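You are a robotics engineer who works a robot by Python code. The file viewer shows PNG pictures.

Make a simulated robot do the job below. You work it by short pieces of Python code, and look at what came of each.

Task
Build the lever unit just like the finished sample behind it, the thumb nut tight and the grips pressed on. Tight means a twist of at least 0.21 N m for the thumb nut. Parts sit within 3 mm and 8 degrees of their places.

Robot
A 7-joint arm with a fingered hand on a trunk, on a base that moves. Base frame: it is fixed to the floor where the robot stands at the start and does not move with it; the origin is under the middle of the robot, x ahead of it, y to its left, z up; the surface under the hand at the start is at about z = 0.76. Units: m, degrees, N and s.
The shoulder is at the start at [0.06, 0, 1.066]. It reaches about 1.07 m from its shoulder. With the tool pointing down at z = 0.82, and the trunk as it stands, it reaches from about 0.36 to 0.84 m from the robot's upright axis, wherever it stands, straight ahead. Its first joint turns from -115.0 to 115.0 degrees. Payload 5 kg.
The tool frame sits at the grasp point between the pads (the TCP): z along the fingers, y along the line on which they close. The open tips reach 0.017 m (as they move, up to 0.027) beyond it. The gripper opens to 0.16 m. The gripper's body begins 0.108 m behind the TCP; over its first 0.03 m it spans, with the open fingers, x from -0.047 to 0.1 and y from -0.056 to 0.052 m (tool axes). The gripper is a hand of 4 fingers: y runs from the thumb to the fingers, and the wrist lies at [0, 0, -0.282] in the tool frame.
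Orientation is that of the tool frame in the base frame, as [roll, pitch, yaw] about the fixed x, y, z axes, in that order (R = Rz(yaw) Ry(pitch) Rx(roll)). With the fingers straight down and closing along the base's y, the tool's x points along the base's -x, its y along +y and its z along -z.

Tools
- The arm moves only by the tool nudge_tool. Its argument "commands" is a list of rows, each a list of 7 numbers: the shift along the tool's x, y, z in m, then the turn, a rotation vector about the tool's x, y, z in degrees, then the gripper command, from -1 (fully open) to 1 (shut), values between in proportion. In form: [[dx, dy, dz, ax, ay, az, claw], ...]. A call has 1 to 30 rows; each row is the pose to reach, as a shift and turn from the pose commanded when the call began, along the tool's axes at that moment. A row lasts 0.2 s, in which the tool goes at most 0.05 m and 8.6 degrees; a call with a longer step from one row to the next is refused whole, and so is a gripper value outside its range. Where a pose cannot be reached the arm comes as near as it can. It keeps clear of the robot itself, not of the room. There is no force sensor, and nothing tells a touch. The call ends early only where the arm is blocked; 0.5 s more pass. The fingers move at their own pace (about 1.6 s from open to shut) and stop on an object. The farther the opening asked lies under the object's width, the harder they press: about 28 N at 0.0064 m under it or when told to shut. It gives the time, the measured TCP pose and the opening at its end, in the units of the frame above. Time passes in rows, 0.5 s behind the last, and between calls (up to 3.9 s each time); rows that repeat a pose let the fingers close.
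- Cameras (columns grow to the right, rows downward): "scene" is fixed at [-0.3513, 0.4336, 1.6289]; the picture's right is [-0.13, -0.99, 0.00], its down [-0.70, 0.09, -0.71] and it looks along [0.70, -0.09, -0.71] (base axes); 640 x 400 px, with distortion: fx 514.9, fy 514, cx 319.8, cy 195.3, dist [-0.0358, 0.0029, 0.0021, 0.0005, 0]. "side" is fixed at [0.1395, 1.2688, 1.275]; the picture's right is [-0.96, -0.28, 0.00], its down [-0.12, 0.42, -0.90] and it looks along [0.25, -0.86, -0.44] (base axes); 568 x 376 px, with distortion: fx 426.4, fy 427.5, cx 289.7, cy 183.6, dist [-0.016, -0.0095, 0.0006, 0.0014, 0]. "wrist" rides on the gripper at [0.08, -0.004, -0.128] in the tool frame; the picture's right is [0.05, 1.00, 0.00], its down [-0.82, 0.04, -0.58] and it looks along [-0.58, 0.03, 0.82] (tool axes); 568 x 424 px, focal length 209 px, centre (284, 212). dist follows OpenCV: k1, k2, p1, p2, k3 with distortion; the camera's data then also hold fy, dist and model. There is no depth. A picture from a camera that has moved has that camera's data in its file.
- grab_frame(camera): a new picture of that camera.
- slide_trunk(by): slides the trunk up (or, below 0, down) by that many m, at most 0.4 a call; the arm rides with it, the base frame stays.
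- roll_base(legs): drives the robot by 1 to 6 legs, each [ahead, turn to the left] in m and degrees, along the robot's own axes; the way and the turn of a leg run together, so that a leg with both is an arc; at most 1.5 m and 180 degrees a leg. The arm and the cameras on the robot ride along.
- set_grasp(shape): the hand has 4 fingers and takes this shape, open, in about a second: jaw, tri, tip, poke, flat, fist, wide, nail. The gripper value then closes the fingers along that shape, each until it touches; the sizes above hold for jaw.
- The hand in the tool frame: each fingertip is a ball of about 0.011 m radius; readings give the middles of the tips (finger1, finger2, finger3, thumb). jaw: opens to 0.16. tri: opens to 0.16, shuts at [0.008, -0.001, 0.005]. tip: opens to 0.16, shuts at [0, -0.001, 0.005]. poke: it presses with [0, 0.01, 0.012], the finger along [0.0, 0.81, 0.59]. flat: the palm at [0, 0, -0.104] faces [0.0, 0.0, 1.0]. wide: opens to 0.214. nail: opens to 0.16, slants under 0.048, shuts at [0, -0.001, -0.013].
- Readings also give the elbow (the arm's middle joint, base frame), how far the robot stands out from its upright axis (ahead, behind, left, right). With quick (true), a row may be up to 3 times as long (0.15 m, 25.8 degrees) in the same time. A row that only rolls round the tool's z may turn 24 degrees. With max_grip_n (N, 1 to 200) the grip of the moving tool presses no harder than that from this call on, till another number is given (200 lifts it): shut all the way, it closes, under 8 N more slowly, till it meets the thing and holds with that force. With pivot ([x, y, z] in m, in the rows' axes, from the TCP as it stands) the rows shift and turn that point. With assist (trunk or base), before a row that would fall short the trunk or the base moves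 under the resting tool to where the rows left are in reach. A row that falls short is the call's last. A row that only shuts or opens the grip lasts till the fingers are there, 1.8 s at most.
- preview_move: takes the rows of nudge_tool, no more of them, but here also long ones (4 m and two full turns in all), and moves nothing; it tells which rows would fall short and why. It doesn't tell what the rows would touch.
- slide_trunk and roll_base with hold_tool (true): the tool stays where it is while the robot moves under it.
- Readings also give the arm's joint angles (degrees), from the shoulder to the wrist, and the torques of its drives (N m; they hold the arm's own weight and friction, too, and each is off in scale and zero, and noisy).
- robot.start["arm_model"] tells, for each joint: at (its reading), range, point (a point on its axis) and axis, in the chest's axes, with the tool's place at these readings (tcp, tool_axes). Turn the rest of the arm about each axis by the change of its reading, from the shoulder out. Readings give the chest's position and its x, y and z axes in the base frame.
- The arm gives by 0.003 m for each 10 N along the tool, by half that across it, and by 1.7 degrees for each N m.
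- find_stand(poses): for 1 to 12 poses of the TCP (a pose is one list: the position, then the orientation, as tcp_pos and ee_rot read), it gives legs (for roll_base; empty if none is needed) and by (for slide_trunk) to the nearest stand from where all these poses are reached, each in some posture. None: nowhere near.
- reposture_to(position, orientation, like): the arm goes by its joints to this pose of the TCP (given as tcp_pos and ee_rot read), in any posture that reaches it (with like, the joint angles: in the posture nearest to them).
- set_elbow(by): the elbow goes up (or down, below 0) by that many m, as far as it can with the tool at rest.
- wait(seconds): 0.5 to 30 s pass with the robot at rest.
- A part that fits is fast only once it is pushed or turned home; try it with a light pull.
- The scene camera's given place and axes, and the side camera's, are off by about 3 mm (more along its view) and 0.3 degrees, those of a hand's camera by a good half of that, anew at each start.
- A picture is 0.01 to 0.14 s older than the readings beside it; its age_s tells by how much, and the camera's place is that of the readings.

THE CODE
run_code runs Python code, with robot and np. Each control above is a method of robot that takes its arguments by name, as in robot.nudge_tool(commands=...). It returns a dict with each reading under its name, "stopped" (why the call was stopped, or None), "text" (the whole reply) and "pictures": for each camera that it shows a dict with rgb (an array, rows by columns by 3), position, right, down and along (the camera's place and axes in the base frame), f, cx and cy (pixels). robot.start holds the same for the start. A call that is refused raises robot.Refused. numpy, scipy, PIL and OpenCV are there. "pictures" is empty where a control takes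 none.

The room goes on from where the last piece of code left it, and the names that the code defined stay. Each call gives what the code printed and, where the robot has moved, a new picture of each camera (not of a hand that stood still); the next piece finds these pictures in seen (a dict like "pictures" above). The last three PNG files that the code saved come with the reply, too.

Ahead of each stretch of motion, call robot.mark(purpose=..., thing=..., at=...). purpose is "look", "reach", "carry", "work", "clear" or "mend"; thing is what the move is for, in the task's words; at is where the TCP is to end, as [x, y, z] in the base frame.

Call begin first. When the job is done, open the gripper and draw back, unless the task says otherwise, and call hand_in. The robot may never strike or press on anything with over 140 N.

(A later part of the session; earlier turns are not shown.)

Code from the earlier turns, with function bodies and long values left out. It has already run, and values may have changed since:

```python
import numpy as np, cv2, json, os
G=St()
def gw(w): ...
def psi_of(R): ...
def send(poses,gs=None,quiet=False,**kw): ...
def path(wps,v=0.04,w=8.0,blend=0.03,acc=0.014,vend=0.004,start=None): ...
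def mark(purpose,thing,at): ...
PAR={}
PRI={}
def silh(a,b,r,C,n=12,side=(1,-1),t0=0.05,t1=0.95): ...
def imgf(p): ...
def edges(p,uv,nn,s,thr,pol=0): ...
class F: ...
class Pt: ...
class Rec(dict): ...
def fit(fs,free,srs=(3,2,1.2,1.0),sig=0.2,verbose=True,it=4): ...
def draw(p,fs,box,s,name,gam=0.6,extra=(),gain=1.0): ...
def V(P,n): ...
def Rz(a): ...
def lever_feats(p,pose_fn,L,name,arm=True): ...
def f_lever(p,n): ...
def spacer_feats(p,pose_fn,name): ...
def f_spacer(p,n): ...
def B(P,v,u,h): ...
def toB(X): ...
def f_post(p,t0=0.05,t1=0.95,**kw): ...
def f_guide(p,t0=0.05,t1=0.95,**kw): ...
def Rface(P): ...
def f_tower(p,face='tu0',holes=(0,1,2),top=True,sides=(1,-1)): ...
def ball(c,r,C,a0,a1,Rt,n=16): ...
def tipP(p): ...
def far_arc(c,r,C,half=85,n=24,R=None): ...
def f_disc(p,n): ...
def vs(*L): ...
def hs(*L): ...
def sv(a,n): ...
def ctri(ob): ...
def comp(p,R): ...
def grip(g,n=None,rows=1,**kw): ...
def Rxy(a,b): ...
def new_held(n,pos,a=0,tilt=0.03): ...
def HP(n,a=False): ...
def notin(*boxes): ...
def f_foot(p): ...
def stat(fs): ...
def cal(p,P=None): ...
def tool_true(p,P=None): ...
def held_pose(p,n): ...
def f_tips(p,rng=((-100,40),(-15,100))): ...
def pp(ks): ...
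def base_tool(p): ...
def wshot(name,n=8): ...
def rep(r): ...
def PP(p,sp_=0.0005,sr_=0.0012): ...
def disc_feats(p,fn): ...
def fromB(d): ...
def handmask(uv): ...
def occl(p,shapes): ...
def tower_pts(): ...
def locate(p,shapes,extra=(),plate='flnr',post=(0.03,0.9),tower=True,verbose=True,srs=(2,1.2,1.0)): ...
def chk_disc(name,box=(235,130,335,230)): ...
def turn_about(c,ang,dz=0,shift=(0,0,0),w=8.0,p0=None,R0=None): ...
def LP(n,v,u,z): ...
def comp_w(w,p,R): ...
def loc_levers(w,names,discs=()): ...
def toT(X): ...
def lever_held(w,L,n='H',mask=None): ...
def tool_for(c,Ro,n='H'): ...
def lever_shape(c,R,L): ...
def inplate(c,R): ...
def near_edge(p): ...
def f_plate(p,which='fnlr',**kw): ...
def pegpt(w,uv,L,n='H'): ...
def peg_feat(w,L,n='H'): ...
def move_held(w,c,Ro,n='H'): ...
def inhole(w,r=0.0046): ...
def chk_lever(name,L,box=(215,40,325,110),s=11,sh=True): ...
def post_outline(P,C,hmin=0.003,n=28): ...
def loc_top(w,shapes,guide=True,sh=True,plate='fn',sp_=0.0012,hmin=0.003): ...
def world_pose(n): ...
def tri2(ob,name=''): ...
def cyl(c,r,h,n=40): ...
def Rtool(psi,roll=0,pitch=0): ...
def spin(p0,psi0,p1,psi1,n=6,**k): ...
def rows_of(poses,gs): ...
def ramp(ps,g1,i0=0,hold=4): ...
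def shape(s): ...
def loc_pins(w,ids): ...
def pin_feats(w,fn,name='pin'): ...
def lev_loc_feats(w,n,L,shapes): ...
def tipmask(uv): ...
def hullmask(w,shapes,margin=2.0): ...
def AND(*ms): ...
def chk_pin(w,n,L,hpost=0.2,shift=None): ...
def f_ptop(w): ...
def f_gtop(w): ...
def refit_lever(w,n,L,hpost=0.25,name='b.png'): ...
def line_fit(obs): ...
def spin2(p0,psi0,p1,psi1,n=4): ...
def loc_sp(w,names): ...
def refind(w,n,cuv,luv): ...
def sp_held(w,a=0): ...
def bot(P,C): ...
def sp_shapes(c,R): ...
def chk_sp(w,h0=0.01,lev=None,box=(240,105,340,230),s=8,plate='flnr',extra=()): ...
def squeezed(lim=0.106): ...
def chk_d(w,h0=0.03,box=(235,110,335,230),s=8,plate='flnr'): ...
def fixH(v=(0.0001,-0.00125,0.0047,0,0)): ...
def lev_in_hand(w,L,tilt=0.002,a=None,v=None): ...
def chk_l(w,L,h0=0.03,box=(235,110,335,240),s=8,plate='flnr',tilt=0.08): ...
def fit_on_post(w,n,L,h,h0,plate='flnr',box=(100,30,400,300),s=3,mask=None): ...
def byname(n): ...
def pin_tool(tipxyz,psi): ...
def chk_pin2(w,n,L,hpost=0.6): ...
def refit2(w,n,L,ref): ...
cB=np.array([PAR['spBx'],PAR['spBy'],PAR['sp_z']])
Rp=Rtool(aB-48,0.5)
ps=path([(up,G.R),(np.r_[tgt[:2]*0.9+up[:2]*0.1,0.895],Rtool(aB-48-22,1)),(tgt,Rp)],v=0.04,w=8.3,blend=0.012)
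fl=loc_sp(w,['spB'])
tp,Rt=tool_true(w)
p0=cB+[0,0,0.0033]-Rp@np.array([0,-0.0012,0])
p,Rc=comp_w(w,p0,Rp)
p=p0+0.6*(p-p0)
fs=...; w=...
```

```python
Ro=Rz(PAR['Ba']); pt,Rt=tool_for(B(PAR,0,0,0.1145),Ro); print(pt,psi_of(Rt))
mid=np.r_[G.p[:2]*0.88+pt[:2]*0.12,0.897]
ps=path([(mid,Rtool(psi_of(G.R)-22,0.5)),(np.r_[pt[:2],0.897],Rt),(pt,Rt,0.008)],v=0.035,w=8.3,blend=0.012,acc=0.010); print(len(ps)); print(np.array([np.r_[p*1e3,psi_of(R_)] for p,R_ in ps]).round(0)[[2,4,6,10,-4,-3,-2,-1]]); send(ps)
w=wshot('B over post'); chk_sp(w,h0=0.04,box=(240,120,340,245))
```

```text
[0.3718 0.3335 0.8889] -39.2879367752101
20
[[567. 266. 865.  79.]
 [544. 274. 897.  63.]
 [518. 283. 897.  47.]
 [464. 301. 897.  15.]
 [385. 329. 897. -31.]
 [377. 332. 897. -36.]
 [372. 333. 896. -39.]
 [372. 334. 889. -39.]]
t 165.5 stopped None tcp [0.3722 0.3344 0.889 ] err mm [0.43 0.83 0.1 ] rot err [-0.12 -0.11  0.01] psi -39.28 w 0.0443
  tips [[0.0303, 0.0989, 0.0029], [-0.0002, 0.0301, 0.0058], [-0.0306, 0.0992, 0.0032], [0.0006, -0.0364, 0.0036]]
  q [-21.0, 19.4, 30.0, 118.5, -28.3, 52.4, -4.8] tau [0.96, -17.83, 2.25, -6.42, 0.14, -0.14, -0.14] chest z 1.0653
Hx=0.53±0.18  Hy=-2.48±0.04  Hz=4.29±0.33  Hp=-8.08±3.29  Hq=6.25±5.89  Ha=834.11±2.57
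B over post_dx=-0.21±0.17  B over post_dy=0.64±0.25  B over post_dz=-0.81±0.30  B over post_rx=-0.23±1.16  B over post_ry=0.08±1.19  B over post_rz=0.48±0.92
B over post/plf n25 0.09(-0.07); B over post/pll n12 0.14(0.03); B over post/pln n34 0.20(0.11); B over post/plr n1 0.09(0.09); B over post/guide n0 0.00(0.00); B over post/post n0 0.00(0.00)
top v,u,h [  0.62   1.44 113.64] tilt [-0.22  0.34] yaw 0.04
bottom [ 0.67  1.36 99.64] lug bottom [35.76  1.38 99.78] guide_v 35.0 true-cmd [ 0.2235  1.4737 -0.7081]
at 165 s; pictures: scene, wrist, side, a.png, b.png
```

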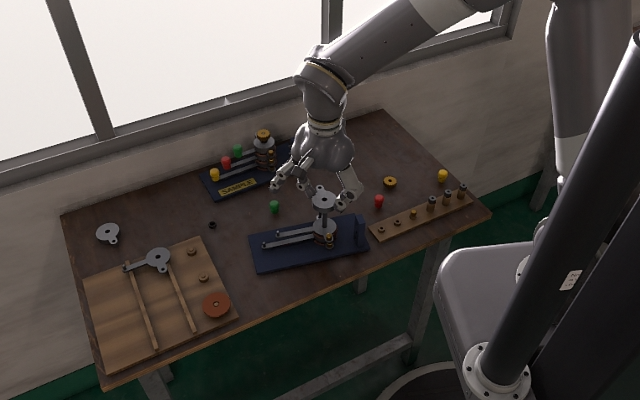

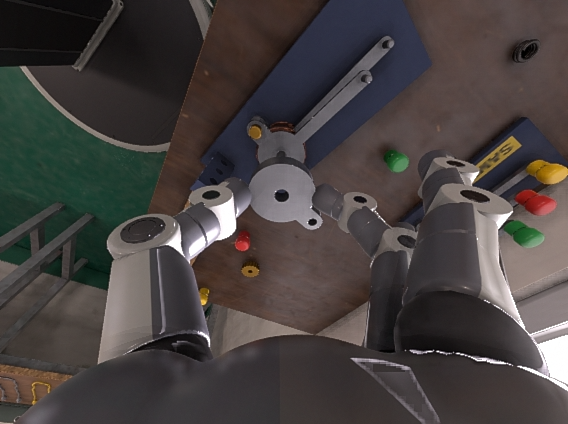

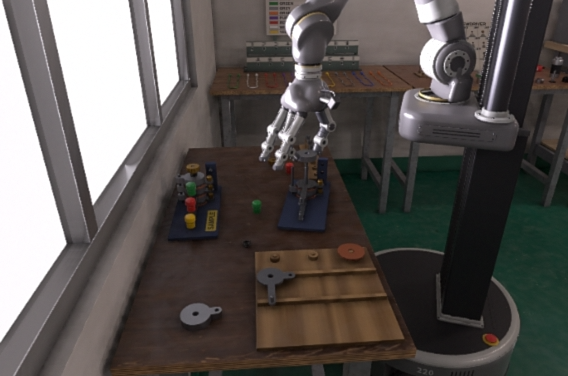

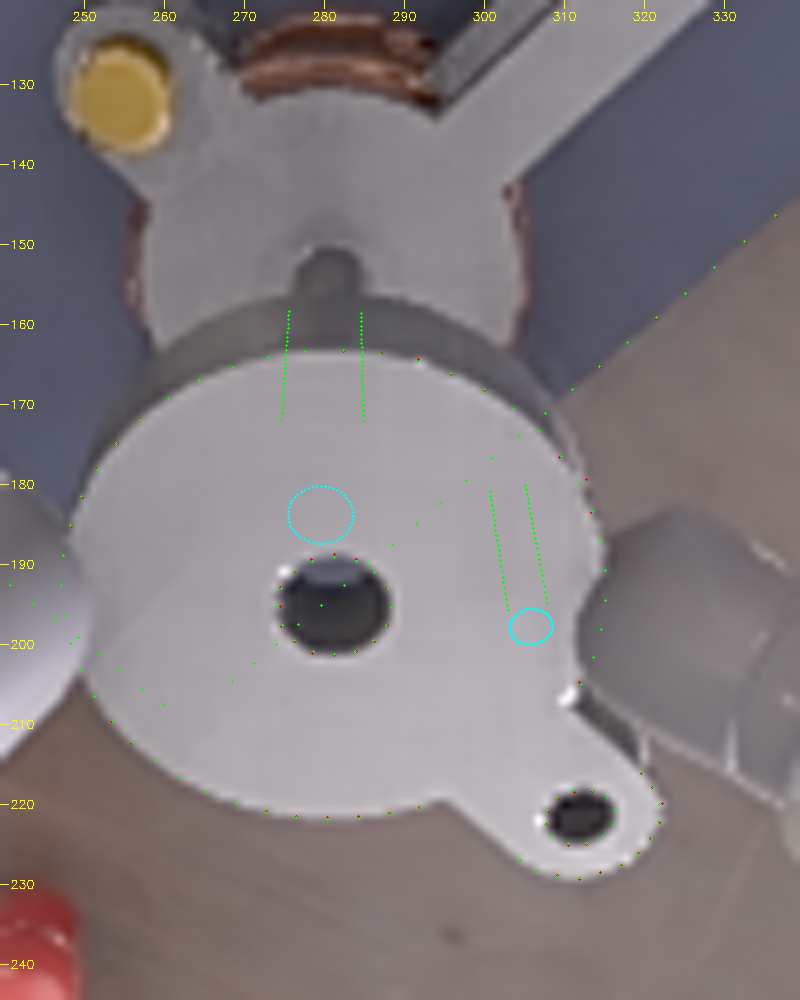

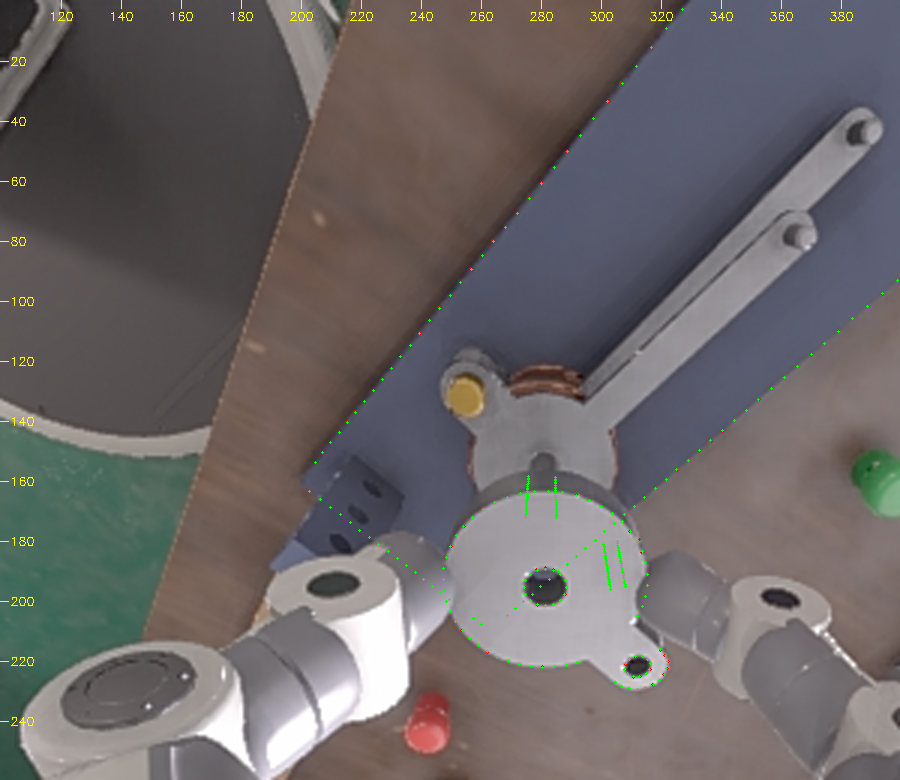

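```python
def stack_feats(w,n,L,sh):
    fn=world_pose(n); fs=lever_feats(w,fn,PAR[L],'m'); fs=[fs[0]]+fs[4:]
    def pg(P,C): c,R=fn(P); return far_arc(c+R@[0,P[L],P['peg_h']-0.0003],P['peg_r'],C,100,12,R)
    fs.append(F(w,pg,name='peg',w=0.7))
    m=occl(w,sh)
    for f in fs: f.mask=m; f.w=0.6
    t=f_tower(w,top=False,sides=())
    for f in t: f.mask=lambda uv:uv[:,1]<178; f.w=0.6
    return fs+t
def chk_sp2(w,n,L,h0,**kw):
    c,R=held_pose(w,'H')(PAR); chk_sp(w,h0=h0,plate='fl',extra=stack_feats(w,n,L,sp_shapes(c,R)),**kw)
chk_sp2(w,'M2','LMl',0.04,box=(240,120,340,245))
```

```text
Hx=0.53±0.18  Hy=-2.48±0.04  Hz=4.29±0.33  Hp=-8.08±3.29  Hq=6.24±5.89  Ha=834.11±2.57
B over post_dx=-0.33±0.11  B over post_dy=0.35±0.13  B over post_dz=-0.72±0.14  B over post_rx=0.74±0.95  B over post_ry=0.12±1.07  B over post_rz=0.04±0.68
B over post/plf n25 0.07(-0.05); B over post/pll n12 0.09(-0.05); B over post/guide n0 0.00(0.00); B over post/post n0 0.00(0.00); B over post/mhub n20 0.10(-0.08); B over post/marm_ n28 0.05(0.03); B over post/peg n11 0.11(-0.11); B over post/th0 n16 0.10(-0.07); B over post/th1 n16 0.07(-0.06); B over post/th2 n2 0.09(0.09)
top v,u,h [  0.46   1.18 113.73] tilt [-0.22  0.28] yaw 0.01
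bottom [ 0.51  1.11 99.73] lug bottom [35.6   1.12 99.86] guide_v 35.0 true-cmd [ 0.105   1.186  -0.6234]
at 165 s; pictures: a.png, b.png
```

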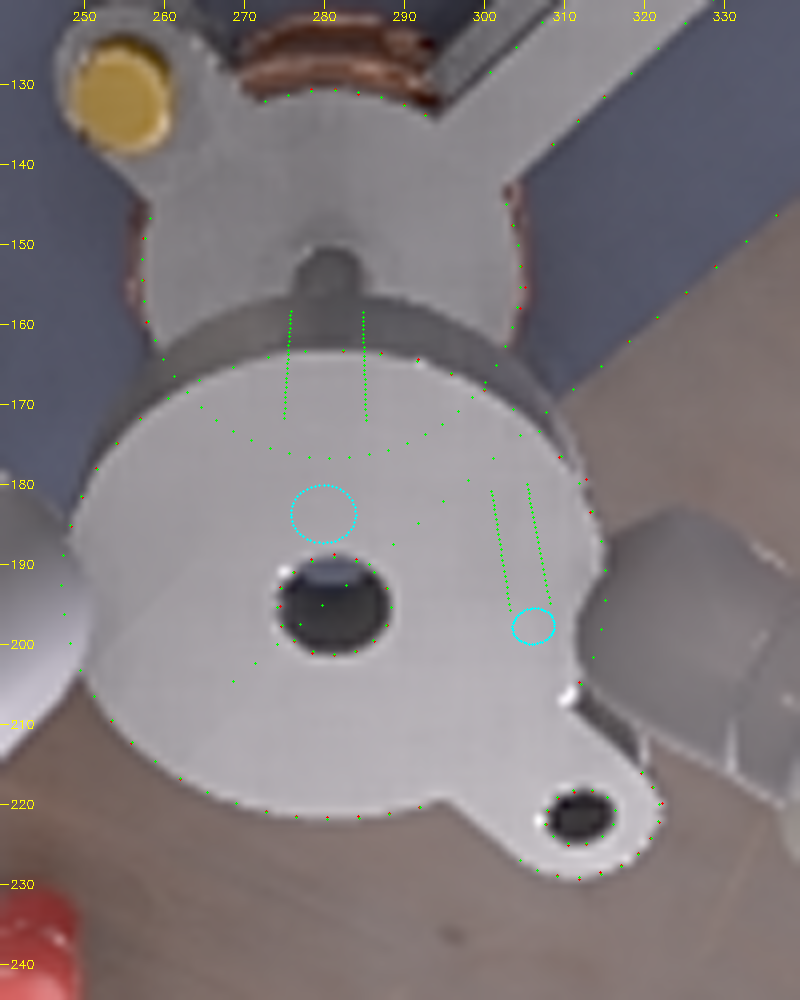

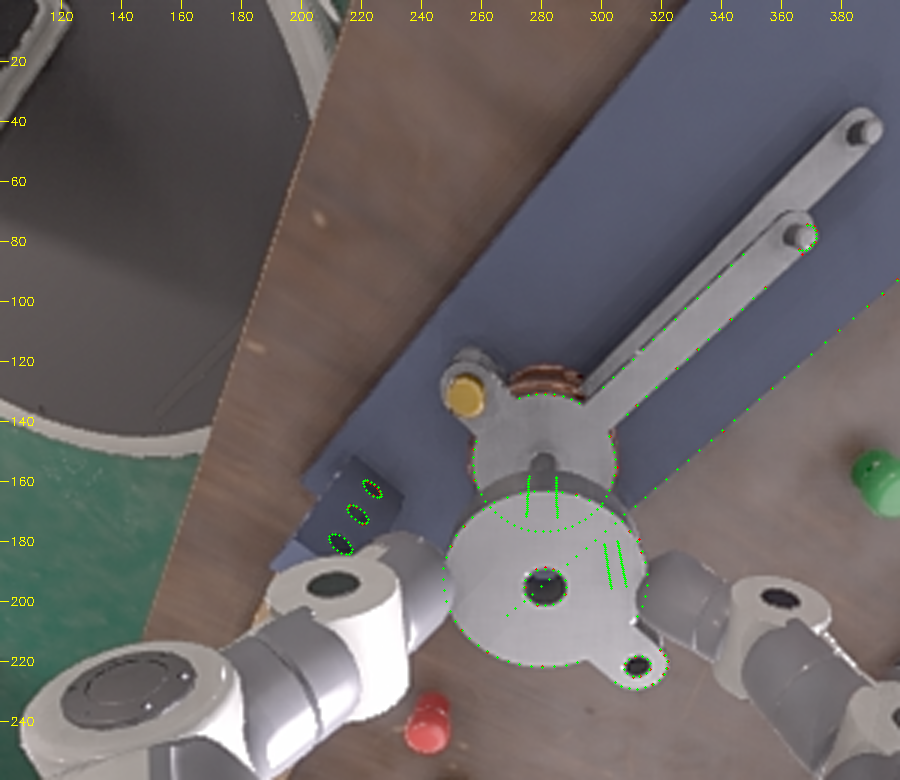

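```python
p,R=move_held(w,B(PAR,0.0001,0.0001,0.080+0.014),Ro); print((p-G.p)*1e3)
p1=p.copy(); p1[2]=G.p[2]-0.0015
send([(p1,R)]+path([(p,R)],v=0.005,start=(p1,R)))
w=wshot('B on thread'); chk_sp2(w,'M2','LMl',0.04,box=(240,120,340,245))
```

```text
[ -0.1737  -1.1356 -19.7283]
t 166.7 stopped None tcp [0.3707 0.331  0.8682] err mm [-0.9  -1.39 -0.97] rot err [-0.3   0.17  0.16] psi -39.15 w 0.0444
  tips [[0.0303, 0.0989, 0.0029], [-0.0002, 0.0301, 0.0058], [-0.0306, 0.0992, 0.0032], [0.0006, -0.0364, 0.0036]]
  q [-21.3, 21.3, 29.3, 119.6, -28.6, 49.4, -3.3] tau [-0.51, -18.43, 2.6, -4.48, 0.24, 0.28, -0.07] chest z 1.0653
Hx=0.44±0.17  Hy=-2.15±0.04  Hz=4.36±0.31  Hp=-12.00±3.30  Hq=-4.37±5.75  Ha=831.56±2.47
B on thread_dx=0.41±0.10  B on thread_dy=1.00±0.12  B on thread_dz=0.14±0.15  B on thread_rx=0.96±0.94  B on thread_ry=-0.20±1.06  B on thread_rz=-0.65±0.70
B on thread/plf n25 0.08(0.06); B on thread/pll n11 0.08(-0.07); B on thread/guide n0 0.00(0.00); B on thread/post n0 0.00(0.00); B on thread/mhub n16 0.11(-0.01); B on thread/marm_ n28 0.04(0.03); B on thread/peg n11 0.18(-0.12); B on thread/th0 n16 0.10(-0.09); B on thread/th1 n6 0.25(0.01); B on thread/th2 n0 0.00(0.00)
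top v,u,h [-0.44 -1.24 93.74] tilt [0.04 0.73] yaw -0.04
bottom [-0.45 -1.42 79.75] lug bottom [34.64 -1.44 79.72] guide_v 35.0 true-cmd [-0.4927 -0.3938 -0.8301]
at 167 s; pictures: scene, wrist, side, a.png, b.png
```

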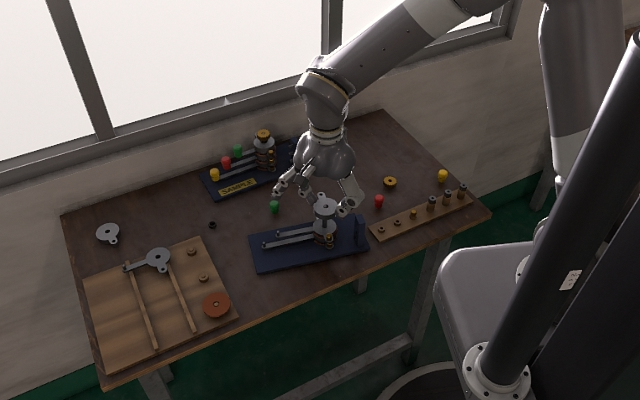

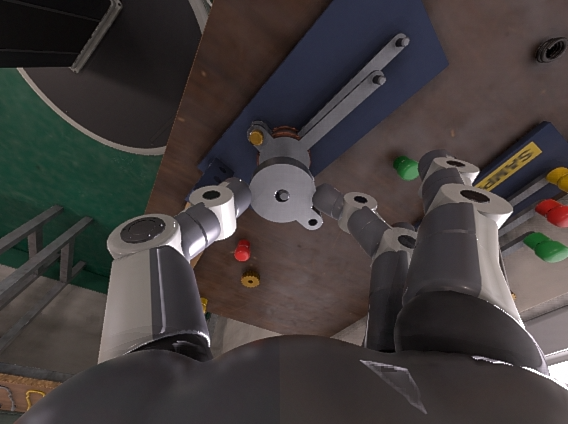

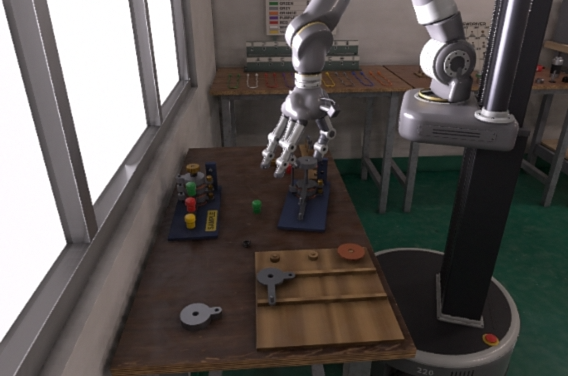

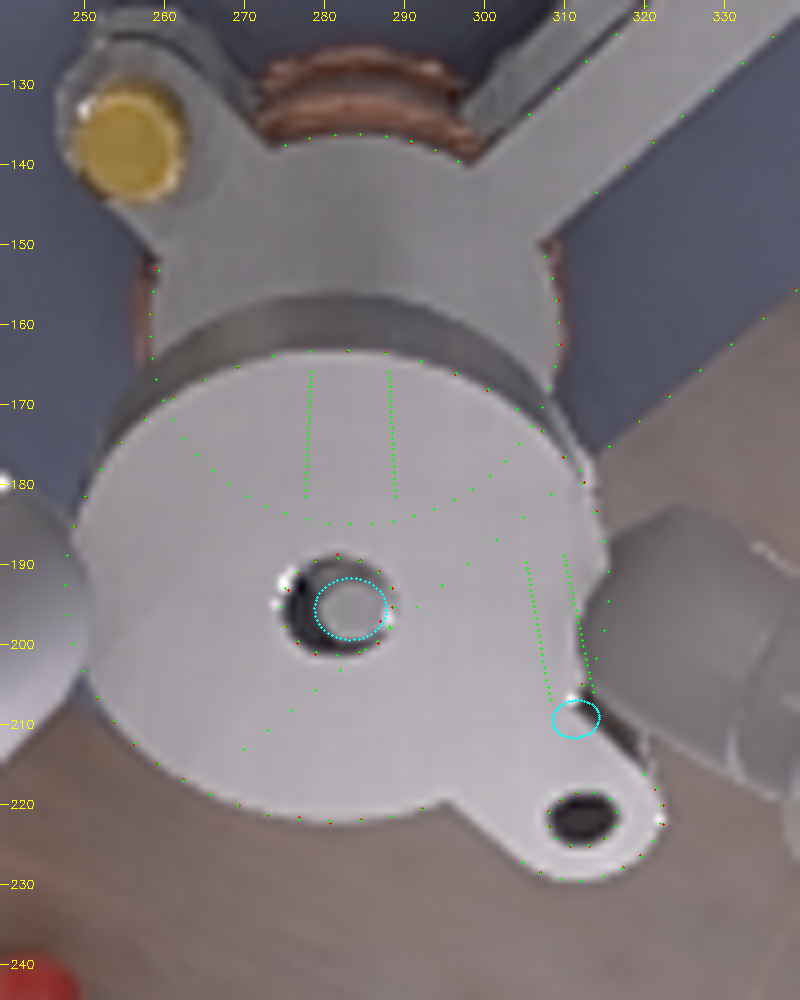

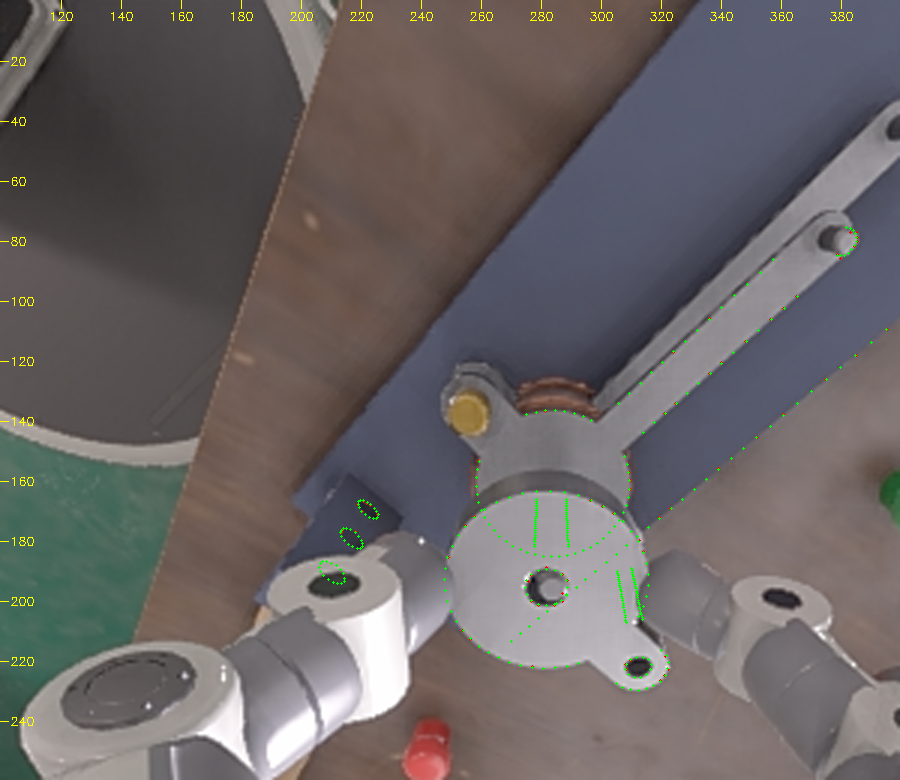

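```python
def move_half(w,c,Ro,k=0.5):
    pt,Rt=tool_for(c,Ro); p,R=comp_w(w,pt,Rt); return pt+k*(p-pt),R
p,R=move_half(w,B(PAR,0,0.0001,0.064+0.014),Ro); print((p-G.p)*1e3)
p1=p.copy(); p1[2]=G.p[2]-0.0005
send([(p1,R)]+path([(p,R)],v=0.004,start=(p1,R)))
w=wshot('B on guide'); chk_sp2(w,'M2','LMl',0.04,box=(240,120,340,245))
```

```text
[ -0.0077   1.1342 -16.1441]
t 168.2 stopped None tcp [0.3712 0.3335 0.8546] err mm [-0.41 -0.03  1.55] rot err [ 0.13 -0.13  0.15] psi -39.12 w 0.0449
  tips [[0.0303, 0.0989, 0.0029], [-0.0002, 0.0301, 0.0058], [-0.0306, 0.0992, 0.0032], [0.0006, -0.0364, 0.0036]]
  q [-21.4, 22.6, 28.9, 120.4, -28.4, 46.1, -1.9] tau [-0.49, -17.51, 2.61, -5.44, 0.08, -0.15, -0.08] chest z 1.0653
Hx=0.87±0.17  Hy=-2.24±0.04  Hz=3.64±0.32  Hp=-12.88±3.36  Hq=5.01±5.79  Ha=829.08±2.58
B on guide_dx=0.49±0.10  B on guide_dy=0.11±0.11  B on guide_dz=-0.01±0.19  B on guide_rx=-0.53±0.96  B on guide_ry=0.21±1.05  B on guide_rz=-0.76±0.85
B on guide/plf n24 0.04(-0.02); B on guide/pll n10 0.10(0.08); B on guide/guide n0 0.00(0.00); B on guide/post n0 0.00(0.00); B on guide/mhub n11 0.21(0.02); B on guide/marm_ n28 0.04(0.02); B on guide/peg n11 0.17(-0.07); B on guide/th0 n4 0.15(-0.15); B on guide/th1 n0 0.00(0.00); B on guide/th2 n0 0.00(0.00)
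top v,u,h [ 0.02  0.6  80.66] tilt [ 0.07 -0.67] yaw -0.15
bottom [-0.    0.76 66.66] lug bottom [35.09  0.67 66.61] guide_v 35.0 true-cmd [0.0761 0.0815 1.5383]
at 168 s; pictures: scene, wrist, side, a.png, b.png
```

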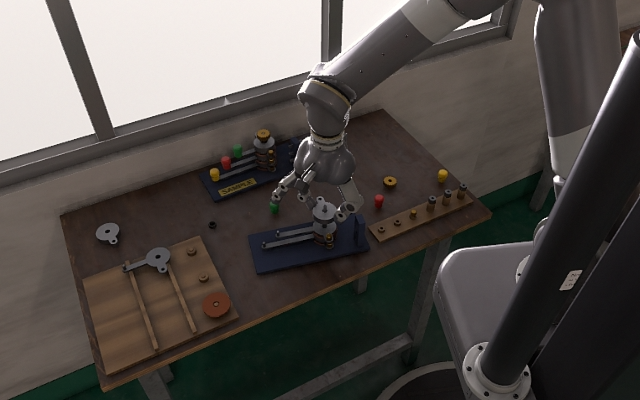

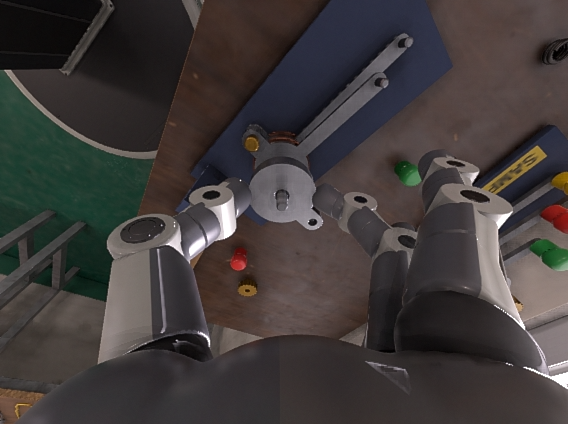

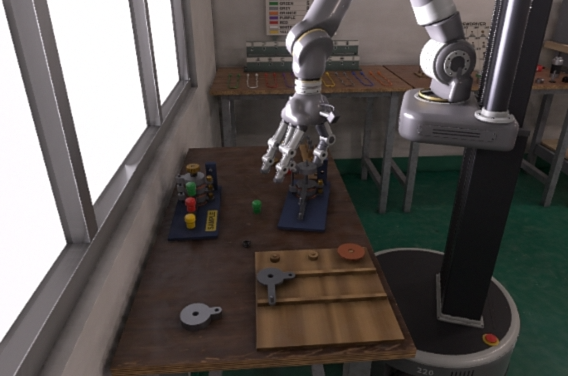

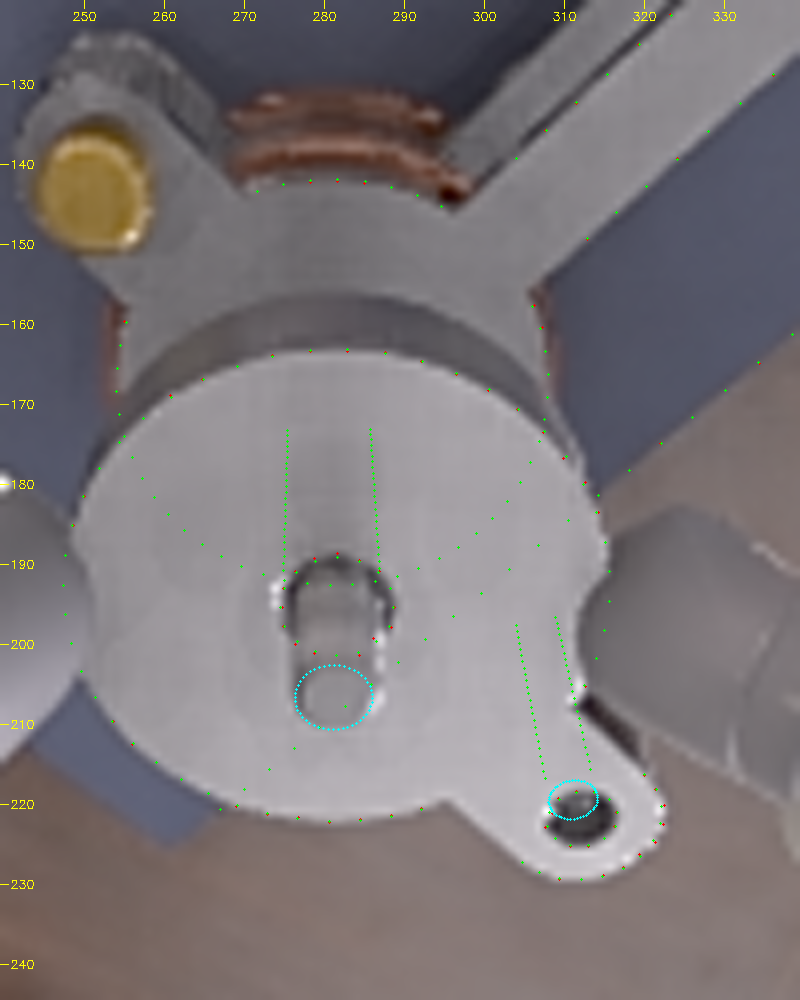

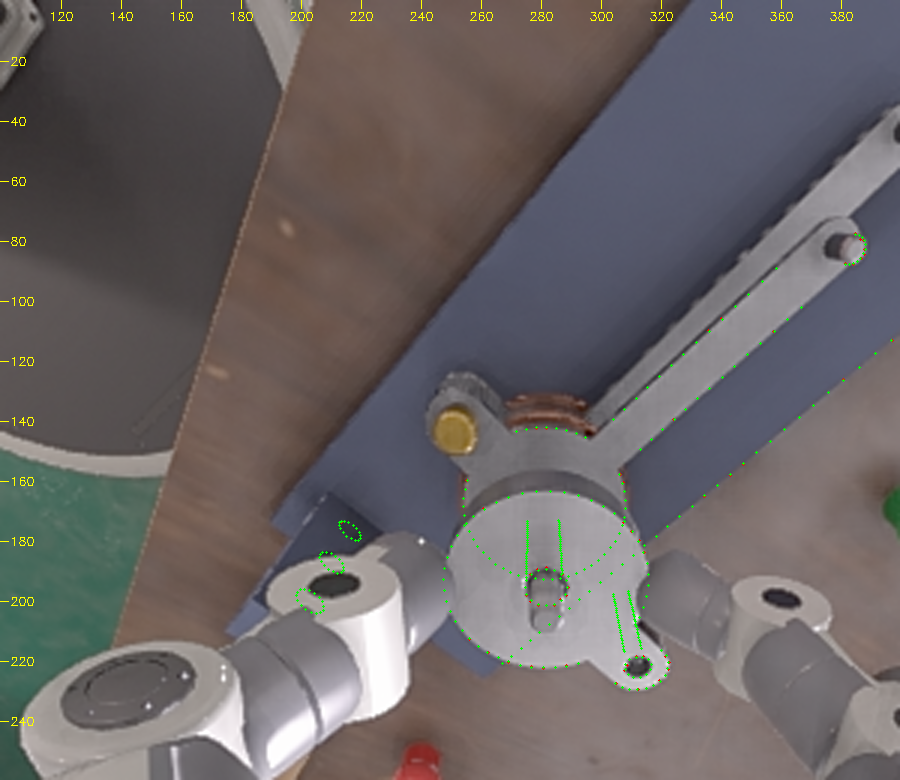

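```python
p=G.p+[0,-0.0003,0]; p[2]=tool_for(B(PAR,0,0,0.0468),Ro)[0][2]-0.0005; print((p-G.p)*1e3)
send(path([(p,G.R)],v=0.010,vend=0.003))
w=wshot('B down'); chk_sp2(w,'M2','LMl',0.055,box=(230,130,350,290),s=6)
```

```text
[  0.      -0.3    -32.8255]
t 169.4 stopped None tcp [0.371  0.3341 0.8207] err mm [-0.6   0.84  0.5 ] rot err [ 0.07 -0.07  0.13] psi -39.14 w 0.0449
  tips [[0.0303, 0.0989, 0.0029], [-0.0002, 0.0301, 0.0058], [-0.0306, 0.0992, 0.0032], [0.0006, -0.0364, 0.0036]]
  q [-23.5, 26.5, 26.7, 121.2, -30.2, 41.0, 2.3] tau [-1.64, -19.13, 3.54, -3.84, 0.48, 0.1, -0.05] chest z 1.0653
Hx=0.33±0.18  Hy=-2.20±0.04  Hz=4.30±0.32  Hp=-17.89±3.60  Hq=-12.20±6.36  Ha=830.04±2.58
B down_dx=0.40±0.15  B down_dy=-0.67±0.17  B down_dz=-0.11±0.39  B down_rx=0.11±0.96  B down_ry=-0.07±1.04  B down_rz=0.25±0.94
B down/plf n21 0.03(0.01); B down/pll n9 0.06(-0.01); B down/guide n0 0.00(0.00); B down/post n0 0.00(0.00); B down/mhub n0 0.00(0.00); B down/marm_ n28 0.07(0.04); B down/peg n12 0.21(-0.09); B down/th0 n0 0.00(0.00); B down/th1 n0 0.00(0.00); B down/th2 n0 0.00(0.00)
top v,u,h [ 0.11  0.06 46.02] tilt [-0.33  0.27] yaw -0.07
bottom [ 0.19 -0.01 32.02] lug bottom [35.28 -0.05 32.23] guide_v 35.0 true-cmd [-0.1959  0.1679  0.3948]
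at 169 s; pictures: scene, wrist, side, a.png, b.png
```

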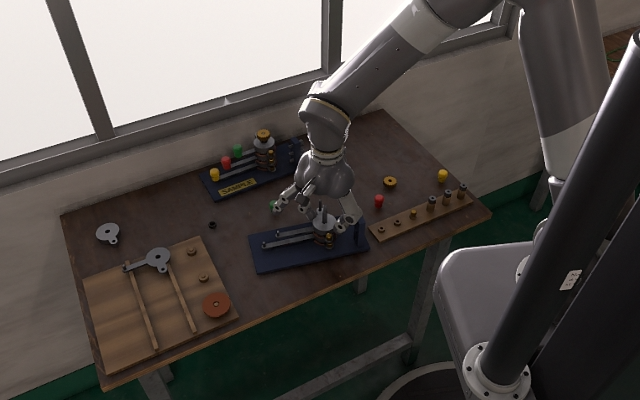

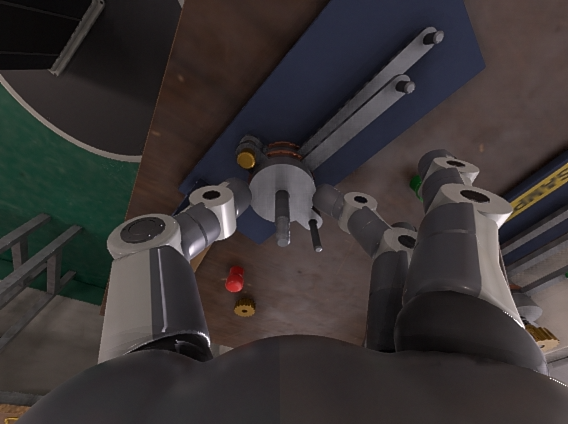

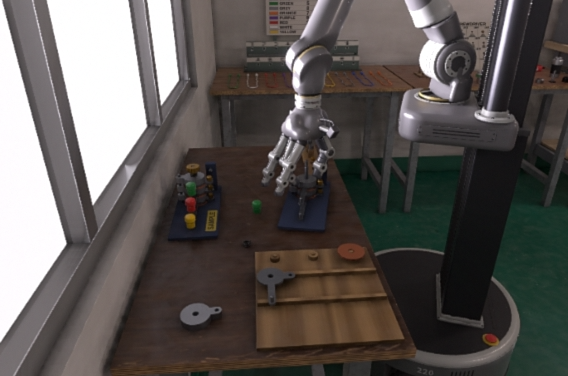

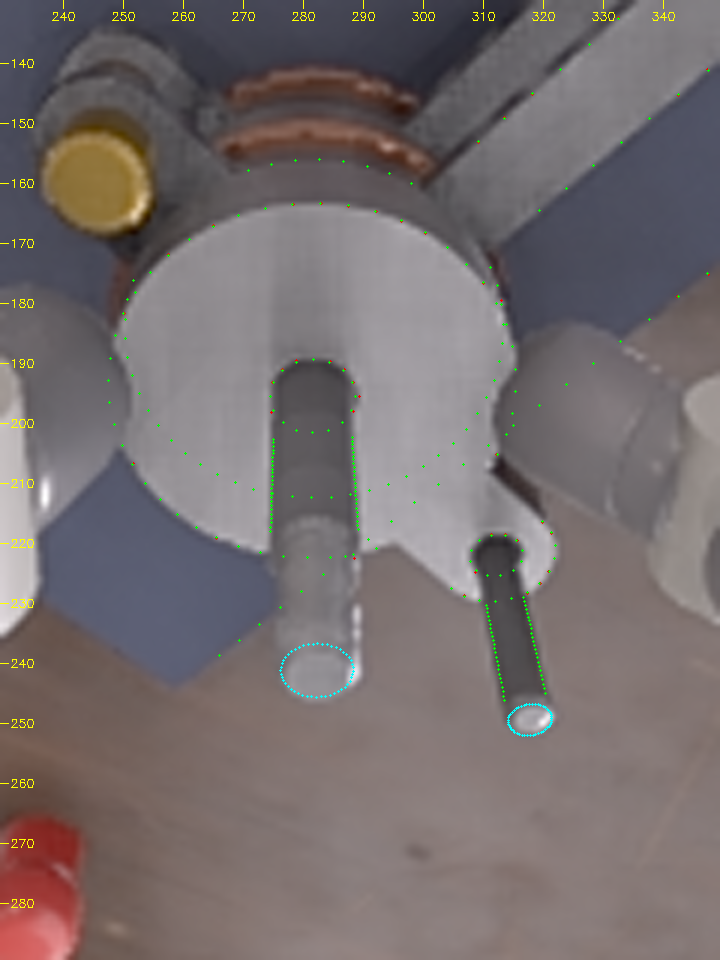

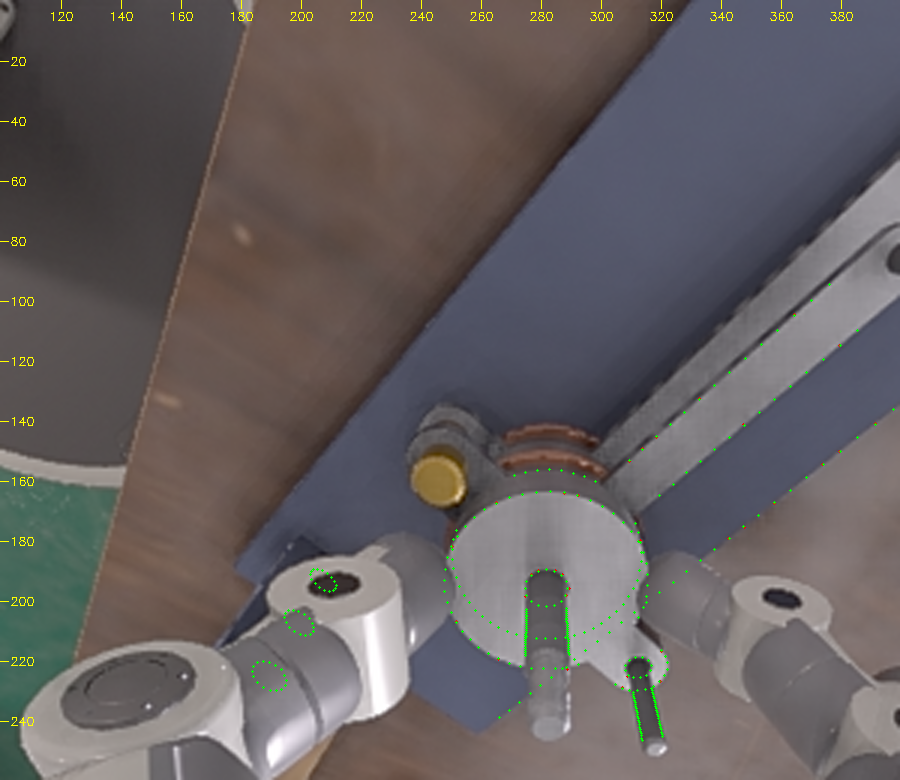

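```python
mark('clear','spacer',G.p+[0,0,0.075])
send([(G.p.copy(),G.R)]*3,[gw(0.050),gw(0.056),gw(0.061)])
c3=np.array([PAR['d3x'],PAR['d3y'],PAR['disc_z']]); Rp=Rtool(-75,0.5)
tgt=c3+[0,0,0.028]-Rp@np.array([0,-0.001,0]); up=np.r_[G.p[:2],0.905]
if G.r['width']>0.057:
    mark('reach','friction disc',c3+[0,0,0.005])
    ps=path([(up,G.R),(np.r_[c3[:2]*0.8+up[:2]*0.2,0.875],Rp),(tgt,Rp)],v=0.04,blend=0.015)
    print(np.array([toB(p)*1e3 for p,_ in ps]).round(0)[:6])
    send(ps,ramp(ps,gw(0.067),i0=4))
    w=wshot('above d3'); tp,Rt=tool_true(w); new_held('H',Rt.T@(c3-tp),0,0.002); print('expected',V(PAR,'H')*1e3); PRI['Hz']=(PAR['Hz'],0.0006)
    fs=disc_feats(w,held_pose(w,'H'))[:2]; fit(fs,['Hx','Hy','Hz'],srs=(4,2,1),verbose=2); draw(w,fs,(210,120,370,260),6,'a.png')
```

```text
t 171.3 stopped None tcp [0.371  0.3342 0.8207] err mm [-0.59  0.96  0.43] rot err [ 0.1  -0.08  0.12] psi -39.15 w 0.0604
  tips [[0.0306, 0.1219, -0.0121], [-0.0003, 0.0412, 0.0061], [-0.0299, 0.122, -0.0118], [-0.0003, -0.0434, 0.0039]]
  q [-23.5, 26.5, 26.7, 121.1, -30.2, 41.0, 2.2] tau [0.21, -18.81, 2.67, -4.74, 0.1, -0.07, -0.11] chest z 1.0653
[[  2.   1.  63.]
 [  2.   1.  89.]
 [  2.   2. 126.]
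 [-14.  35. 130.]
 [-31.  70. 124.]
 [-47. 105. 119.]]
t 174.1 stopped None tcp [0.2189 0.5623 0.8081] err mm [-0.46  1.29 -1.11] rot err [-0.23 -0.17  0.08] psi -74.91 w 0.0667
  tips [[0.0298, 0.1257, -0.015], [0.0, 0.0432, 0.0054], [-0.0298, 0.1256, -0.0156], [0.0003, -0.0465, 0.0041]]
  q [-58.0, 41.7, 22.4, 95.4, -35.7, 54.9, 60.2] tau [0.49, -26.31, 4.07, -6.04, 0.06, 0.05, -0.05] chest z 1.0661
expected [-1.2416 -1.1748 26.8922]
Hx=-0.94±0.08  Hy=-1.22±0.04  Hz=26.37±0.16
above d3/far n28 0.14(-0.02); above d3/near n34 0.24(0.01)
at 174 s; pictures: scene, wrist, side, a.png
```

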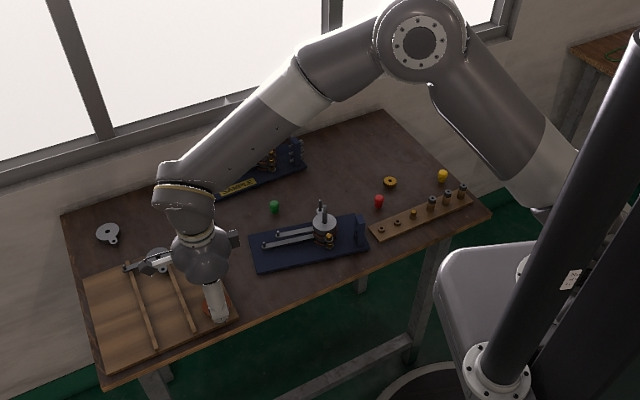

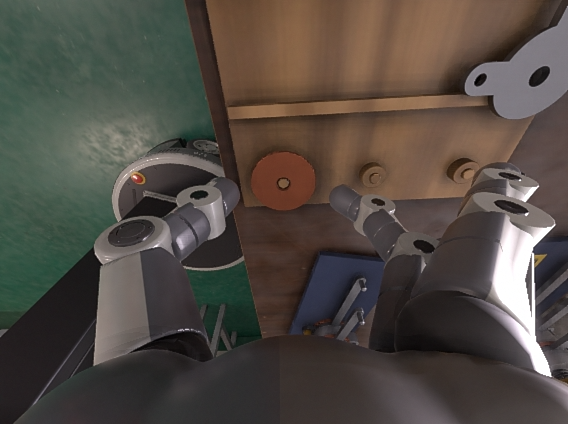

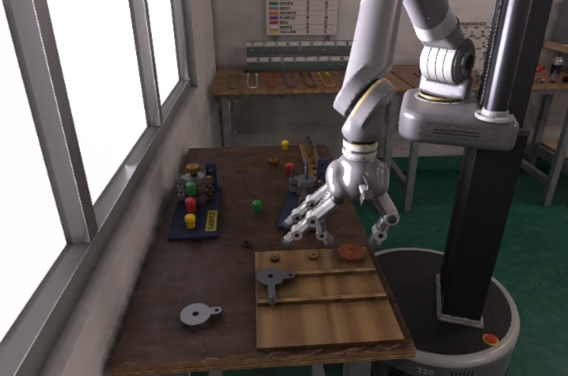

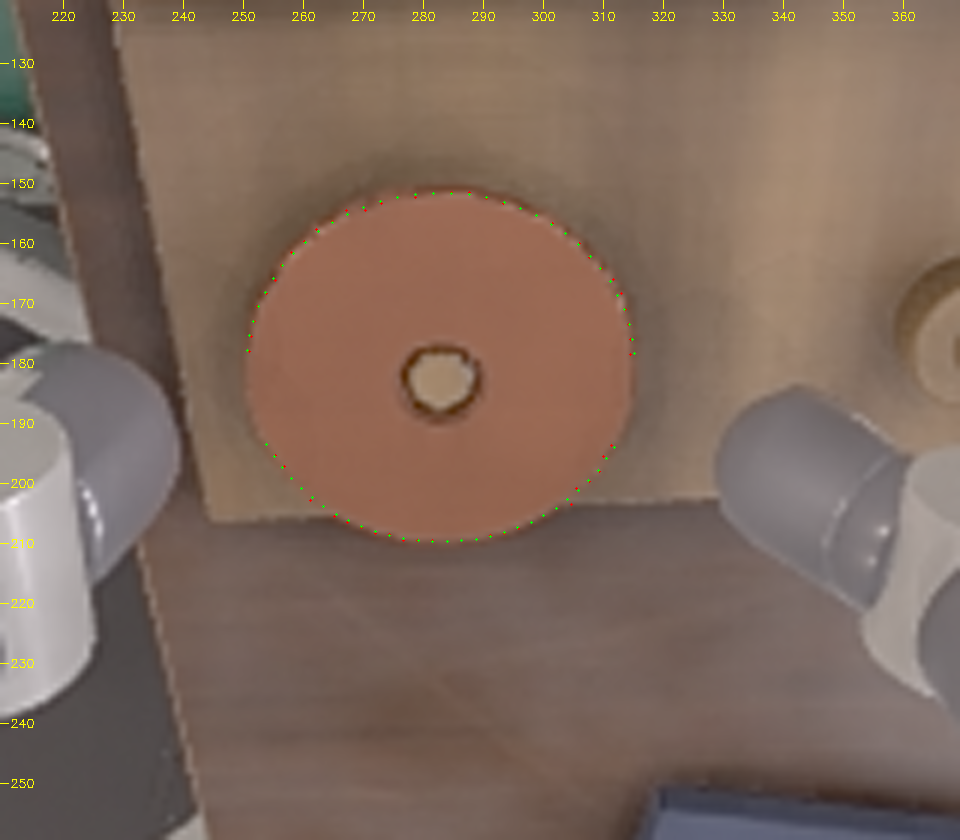

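```python
Rp=Rtool(-75,0.0); p=c3+[0,0,0.0052]-Rp@np.array([0,-0.0012,0])+[0.0002,-0.0005,-0.0003]
ps=path([(p,Rp)],v=0.012); send(ps,gw(0.064))
w=wshot('at d3'); new_held('H',[0,-0.001,0.005],0,0.002); fs=disc_feats(w,held_pose(w,'H'))[:2]; fit(fs,['Hx','Hy','Hz'],srs=(4,2,1),verbose=2); draw(w,fs,(210,120,370,260),6,'a.png')
```

```text
t 175.2 stopped None tcp [0.2189 0.5613 0.7868] err mm [-0.91  0.77  0.68] rot err [ 0.04 -0.17  0.06] psi -74.94 w 0.0637
  tips [[0.0298, 0.1257, -0.015], [-0.0003, 0.0429, 0.0058], [-0.0298, 0.1256, -0.0156], [-0.0002, -0.0458, 0.0043]]
  q [-57.9, 43.6, 22.0, 95.7, -35.4, 52.2, 61.1] tau [0.15, -26.07, 3.6, -5.19, -0.01, -0.07, -0.07] chest z 1.0661
Hx=0.10±0.07  Hy=-0.54±0.04  Hz=5.37±0.12
at d3/far n30 0.10(-0.02); at d3/near n34 0.28(0.01)
at 175 s; pictures: scene, wrist, side, a.png
```

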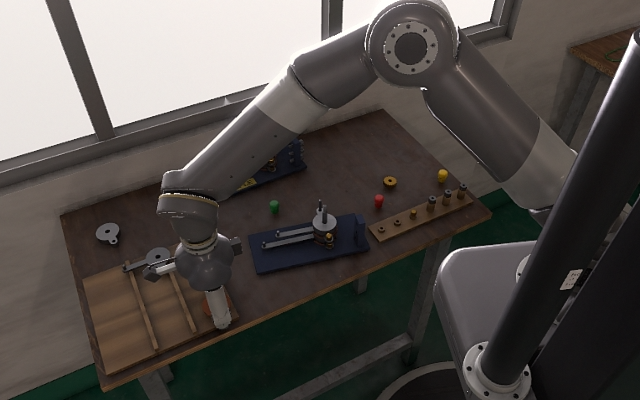

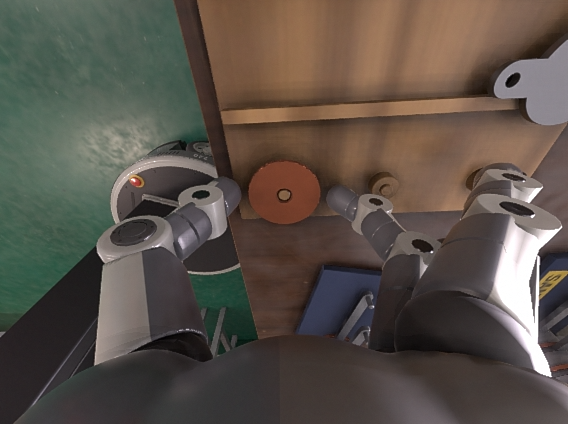

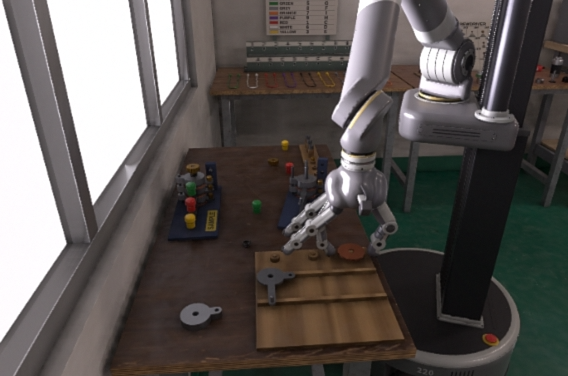

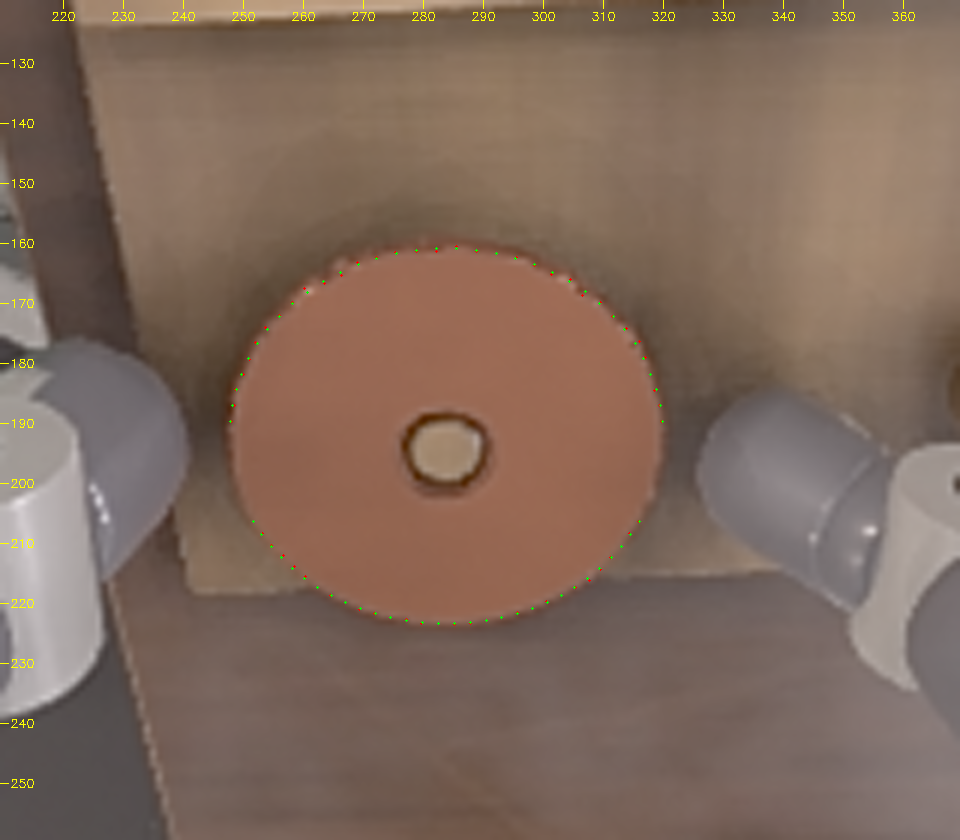

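```python
send([(G.p.copy(),G.R)]*5,1,max_grip_n=10)
if squeezed(0.118) and 0.047<G.r['width']<0.052:
    mark('carry','friction disc',B(PAR,0,0,0.11))
    send(path([(G.p+[0,0,0.008],G.R,0.003),(G.p+[0,0,0.03],G.R,0.015)],blend=0,vend=0.008))
w=wshot('lift d3'); new_held('H',V(PAR,'H'),0,0.004); fs=disc_feats(w,held_pose(w,'H'))[:2]; fit(fs,HP('H'),srs=(4,2,1),verbose=2); draw(w,fs,(210,120,370,260),6,'a.png')
```

```text
t 177.5 stopped None tcp [0.2189 0.5611 0.7867] err mm [-0.91  0.57  0.54] rot err [ 0.04 -0.16  0.07] psi -74.93 w 0.0487
  tips [[0.0309, 0.0979, 0.0028], [-0.001, 0.0343, 0.0062], [-0.0302, 0.0973, 0.0044], [-0.0005, -0.0383, 0.0035]]
  q [-57.9, 43.6, 22.0, 95.8, -35.4, 52.2, 61.1] tau [0.17, -26.28, 4.06, -5.54, 0.03, 0.04, -0.11] chest z 1.0661
t 178.9 stopped None tcp [0.219  0.5591 0.8172] err mm [-0.82 -1.47  1.05] rot err [ 0.15 -0.22  0.13] psi -74.87 w 0.0485
  tips [[0.0305, 0.0957, 0.0035], [-0.001, 0.0343, 0.0062], [-0.0302, 0.0973, 0.0044], [-0.0005, -0.0383, 0.0035]]
  q [-57.3, 40.6, 22.8, 95.9, -34.9, 55.3, 59.1] tau [-0.05, -24.97, 3.69, -6.08, 0.05, 0.15, -0.16] chest z 1.0661
Hx=-0.05±0.12  Hy=-0.91±0.05  Hz=5.66±0.22  Hp=-1.19±3.00  Hq=-7.91±3.32
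lift d3/far n30 0.14(-0.02); lift d3/near n31 0.39(0.05)
at 179 s; pictures: scene, wrist, side, a.png
```

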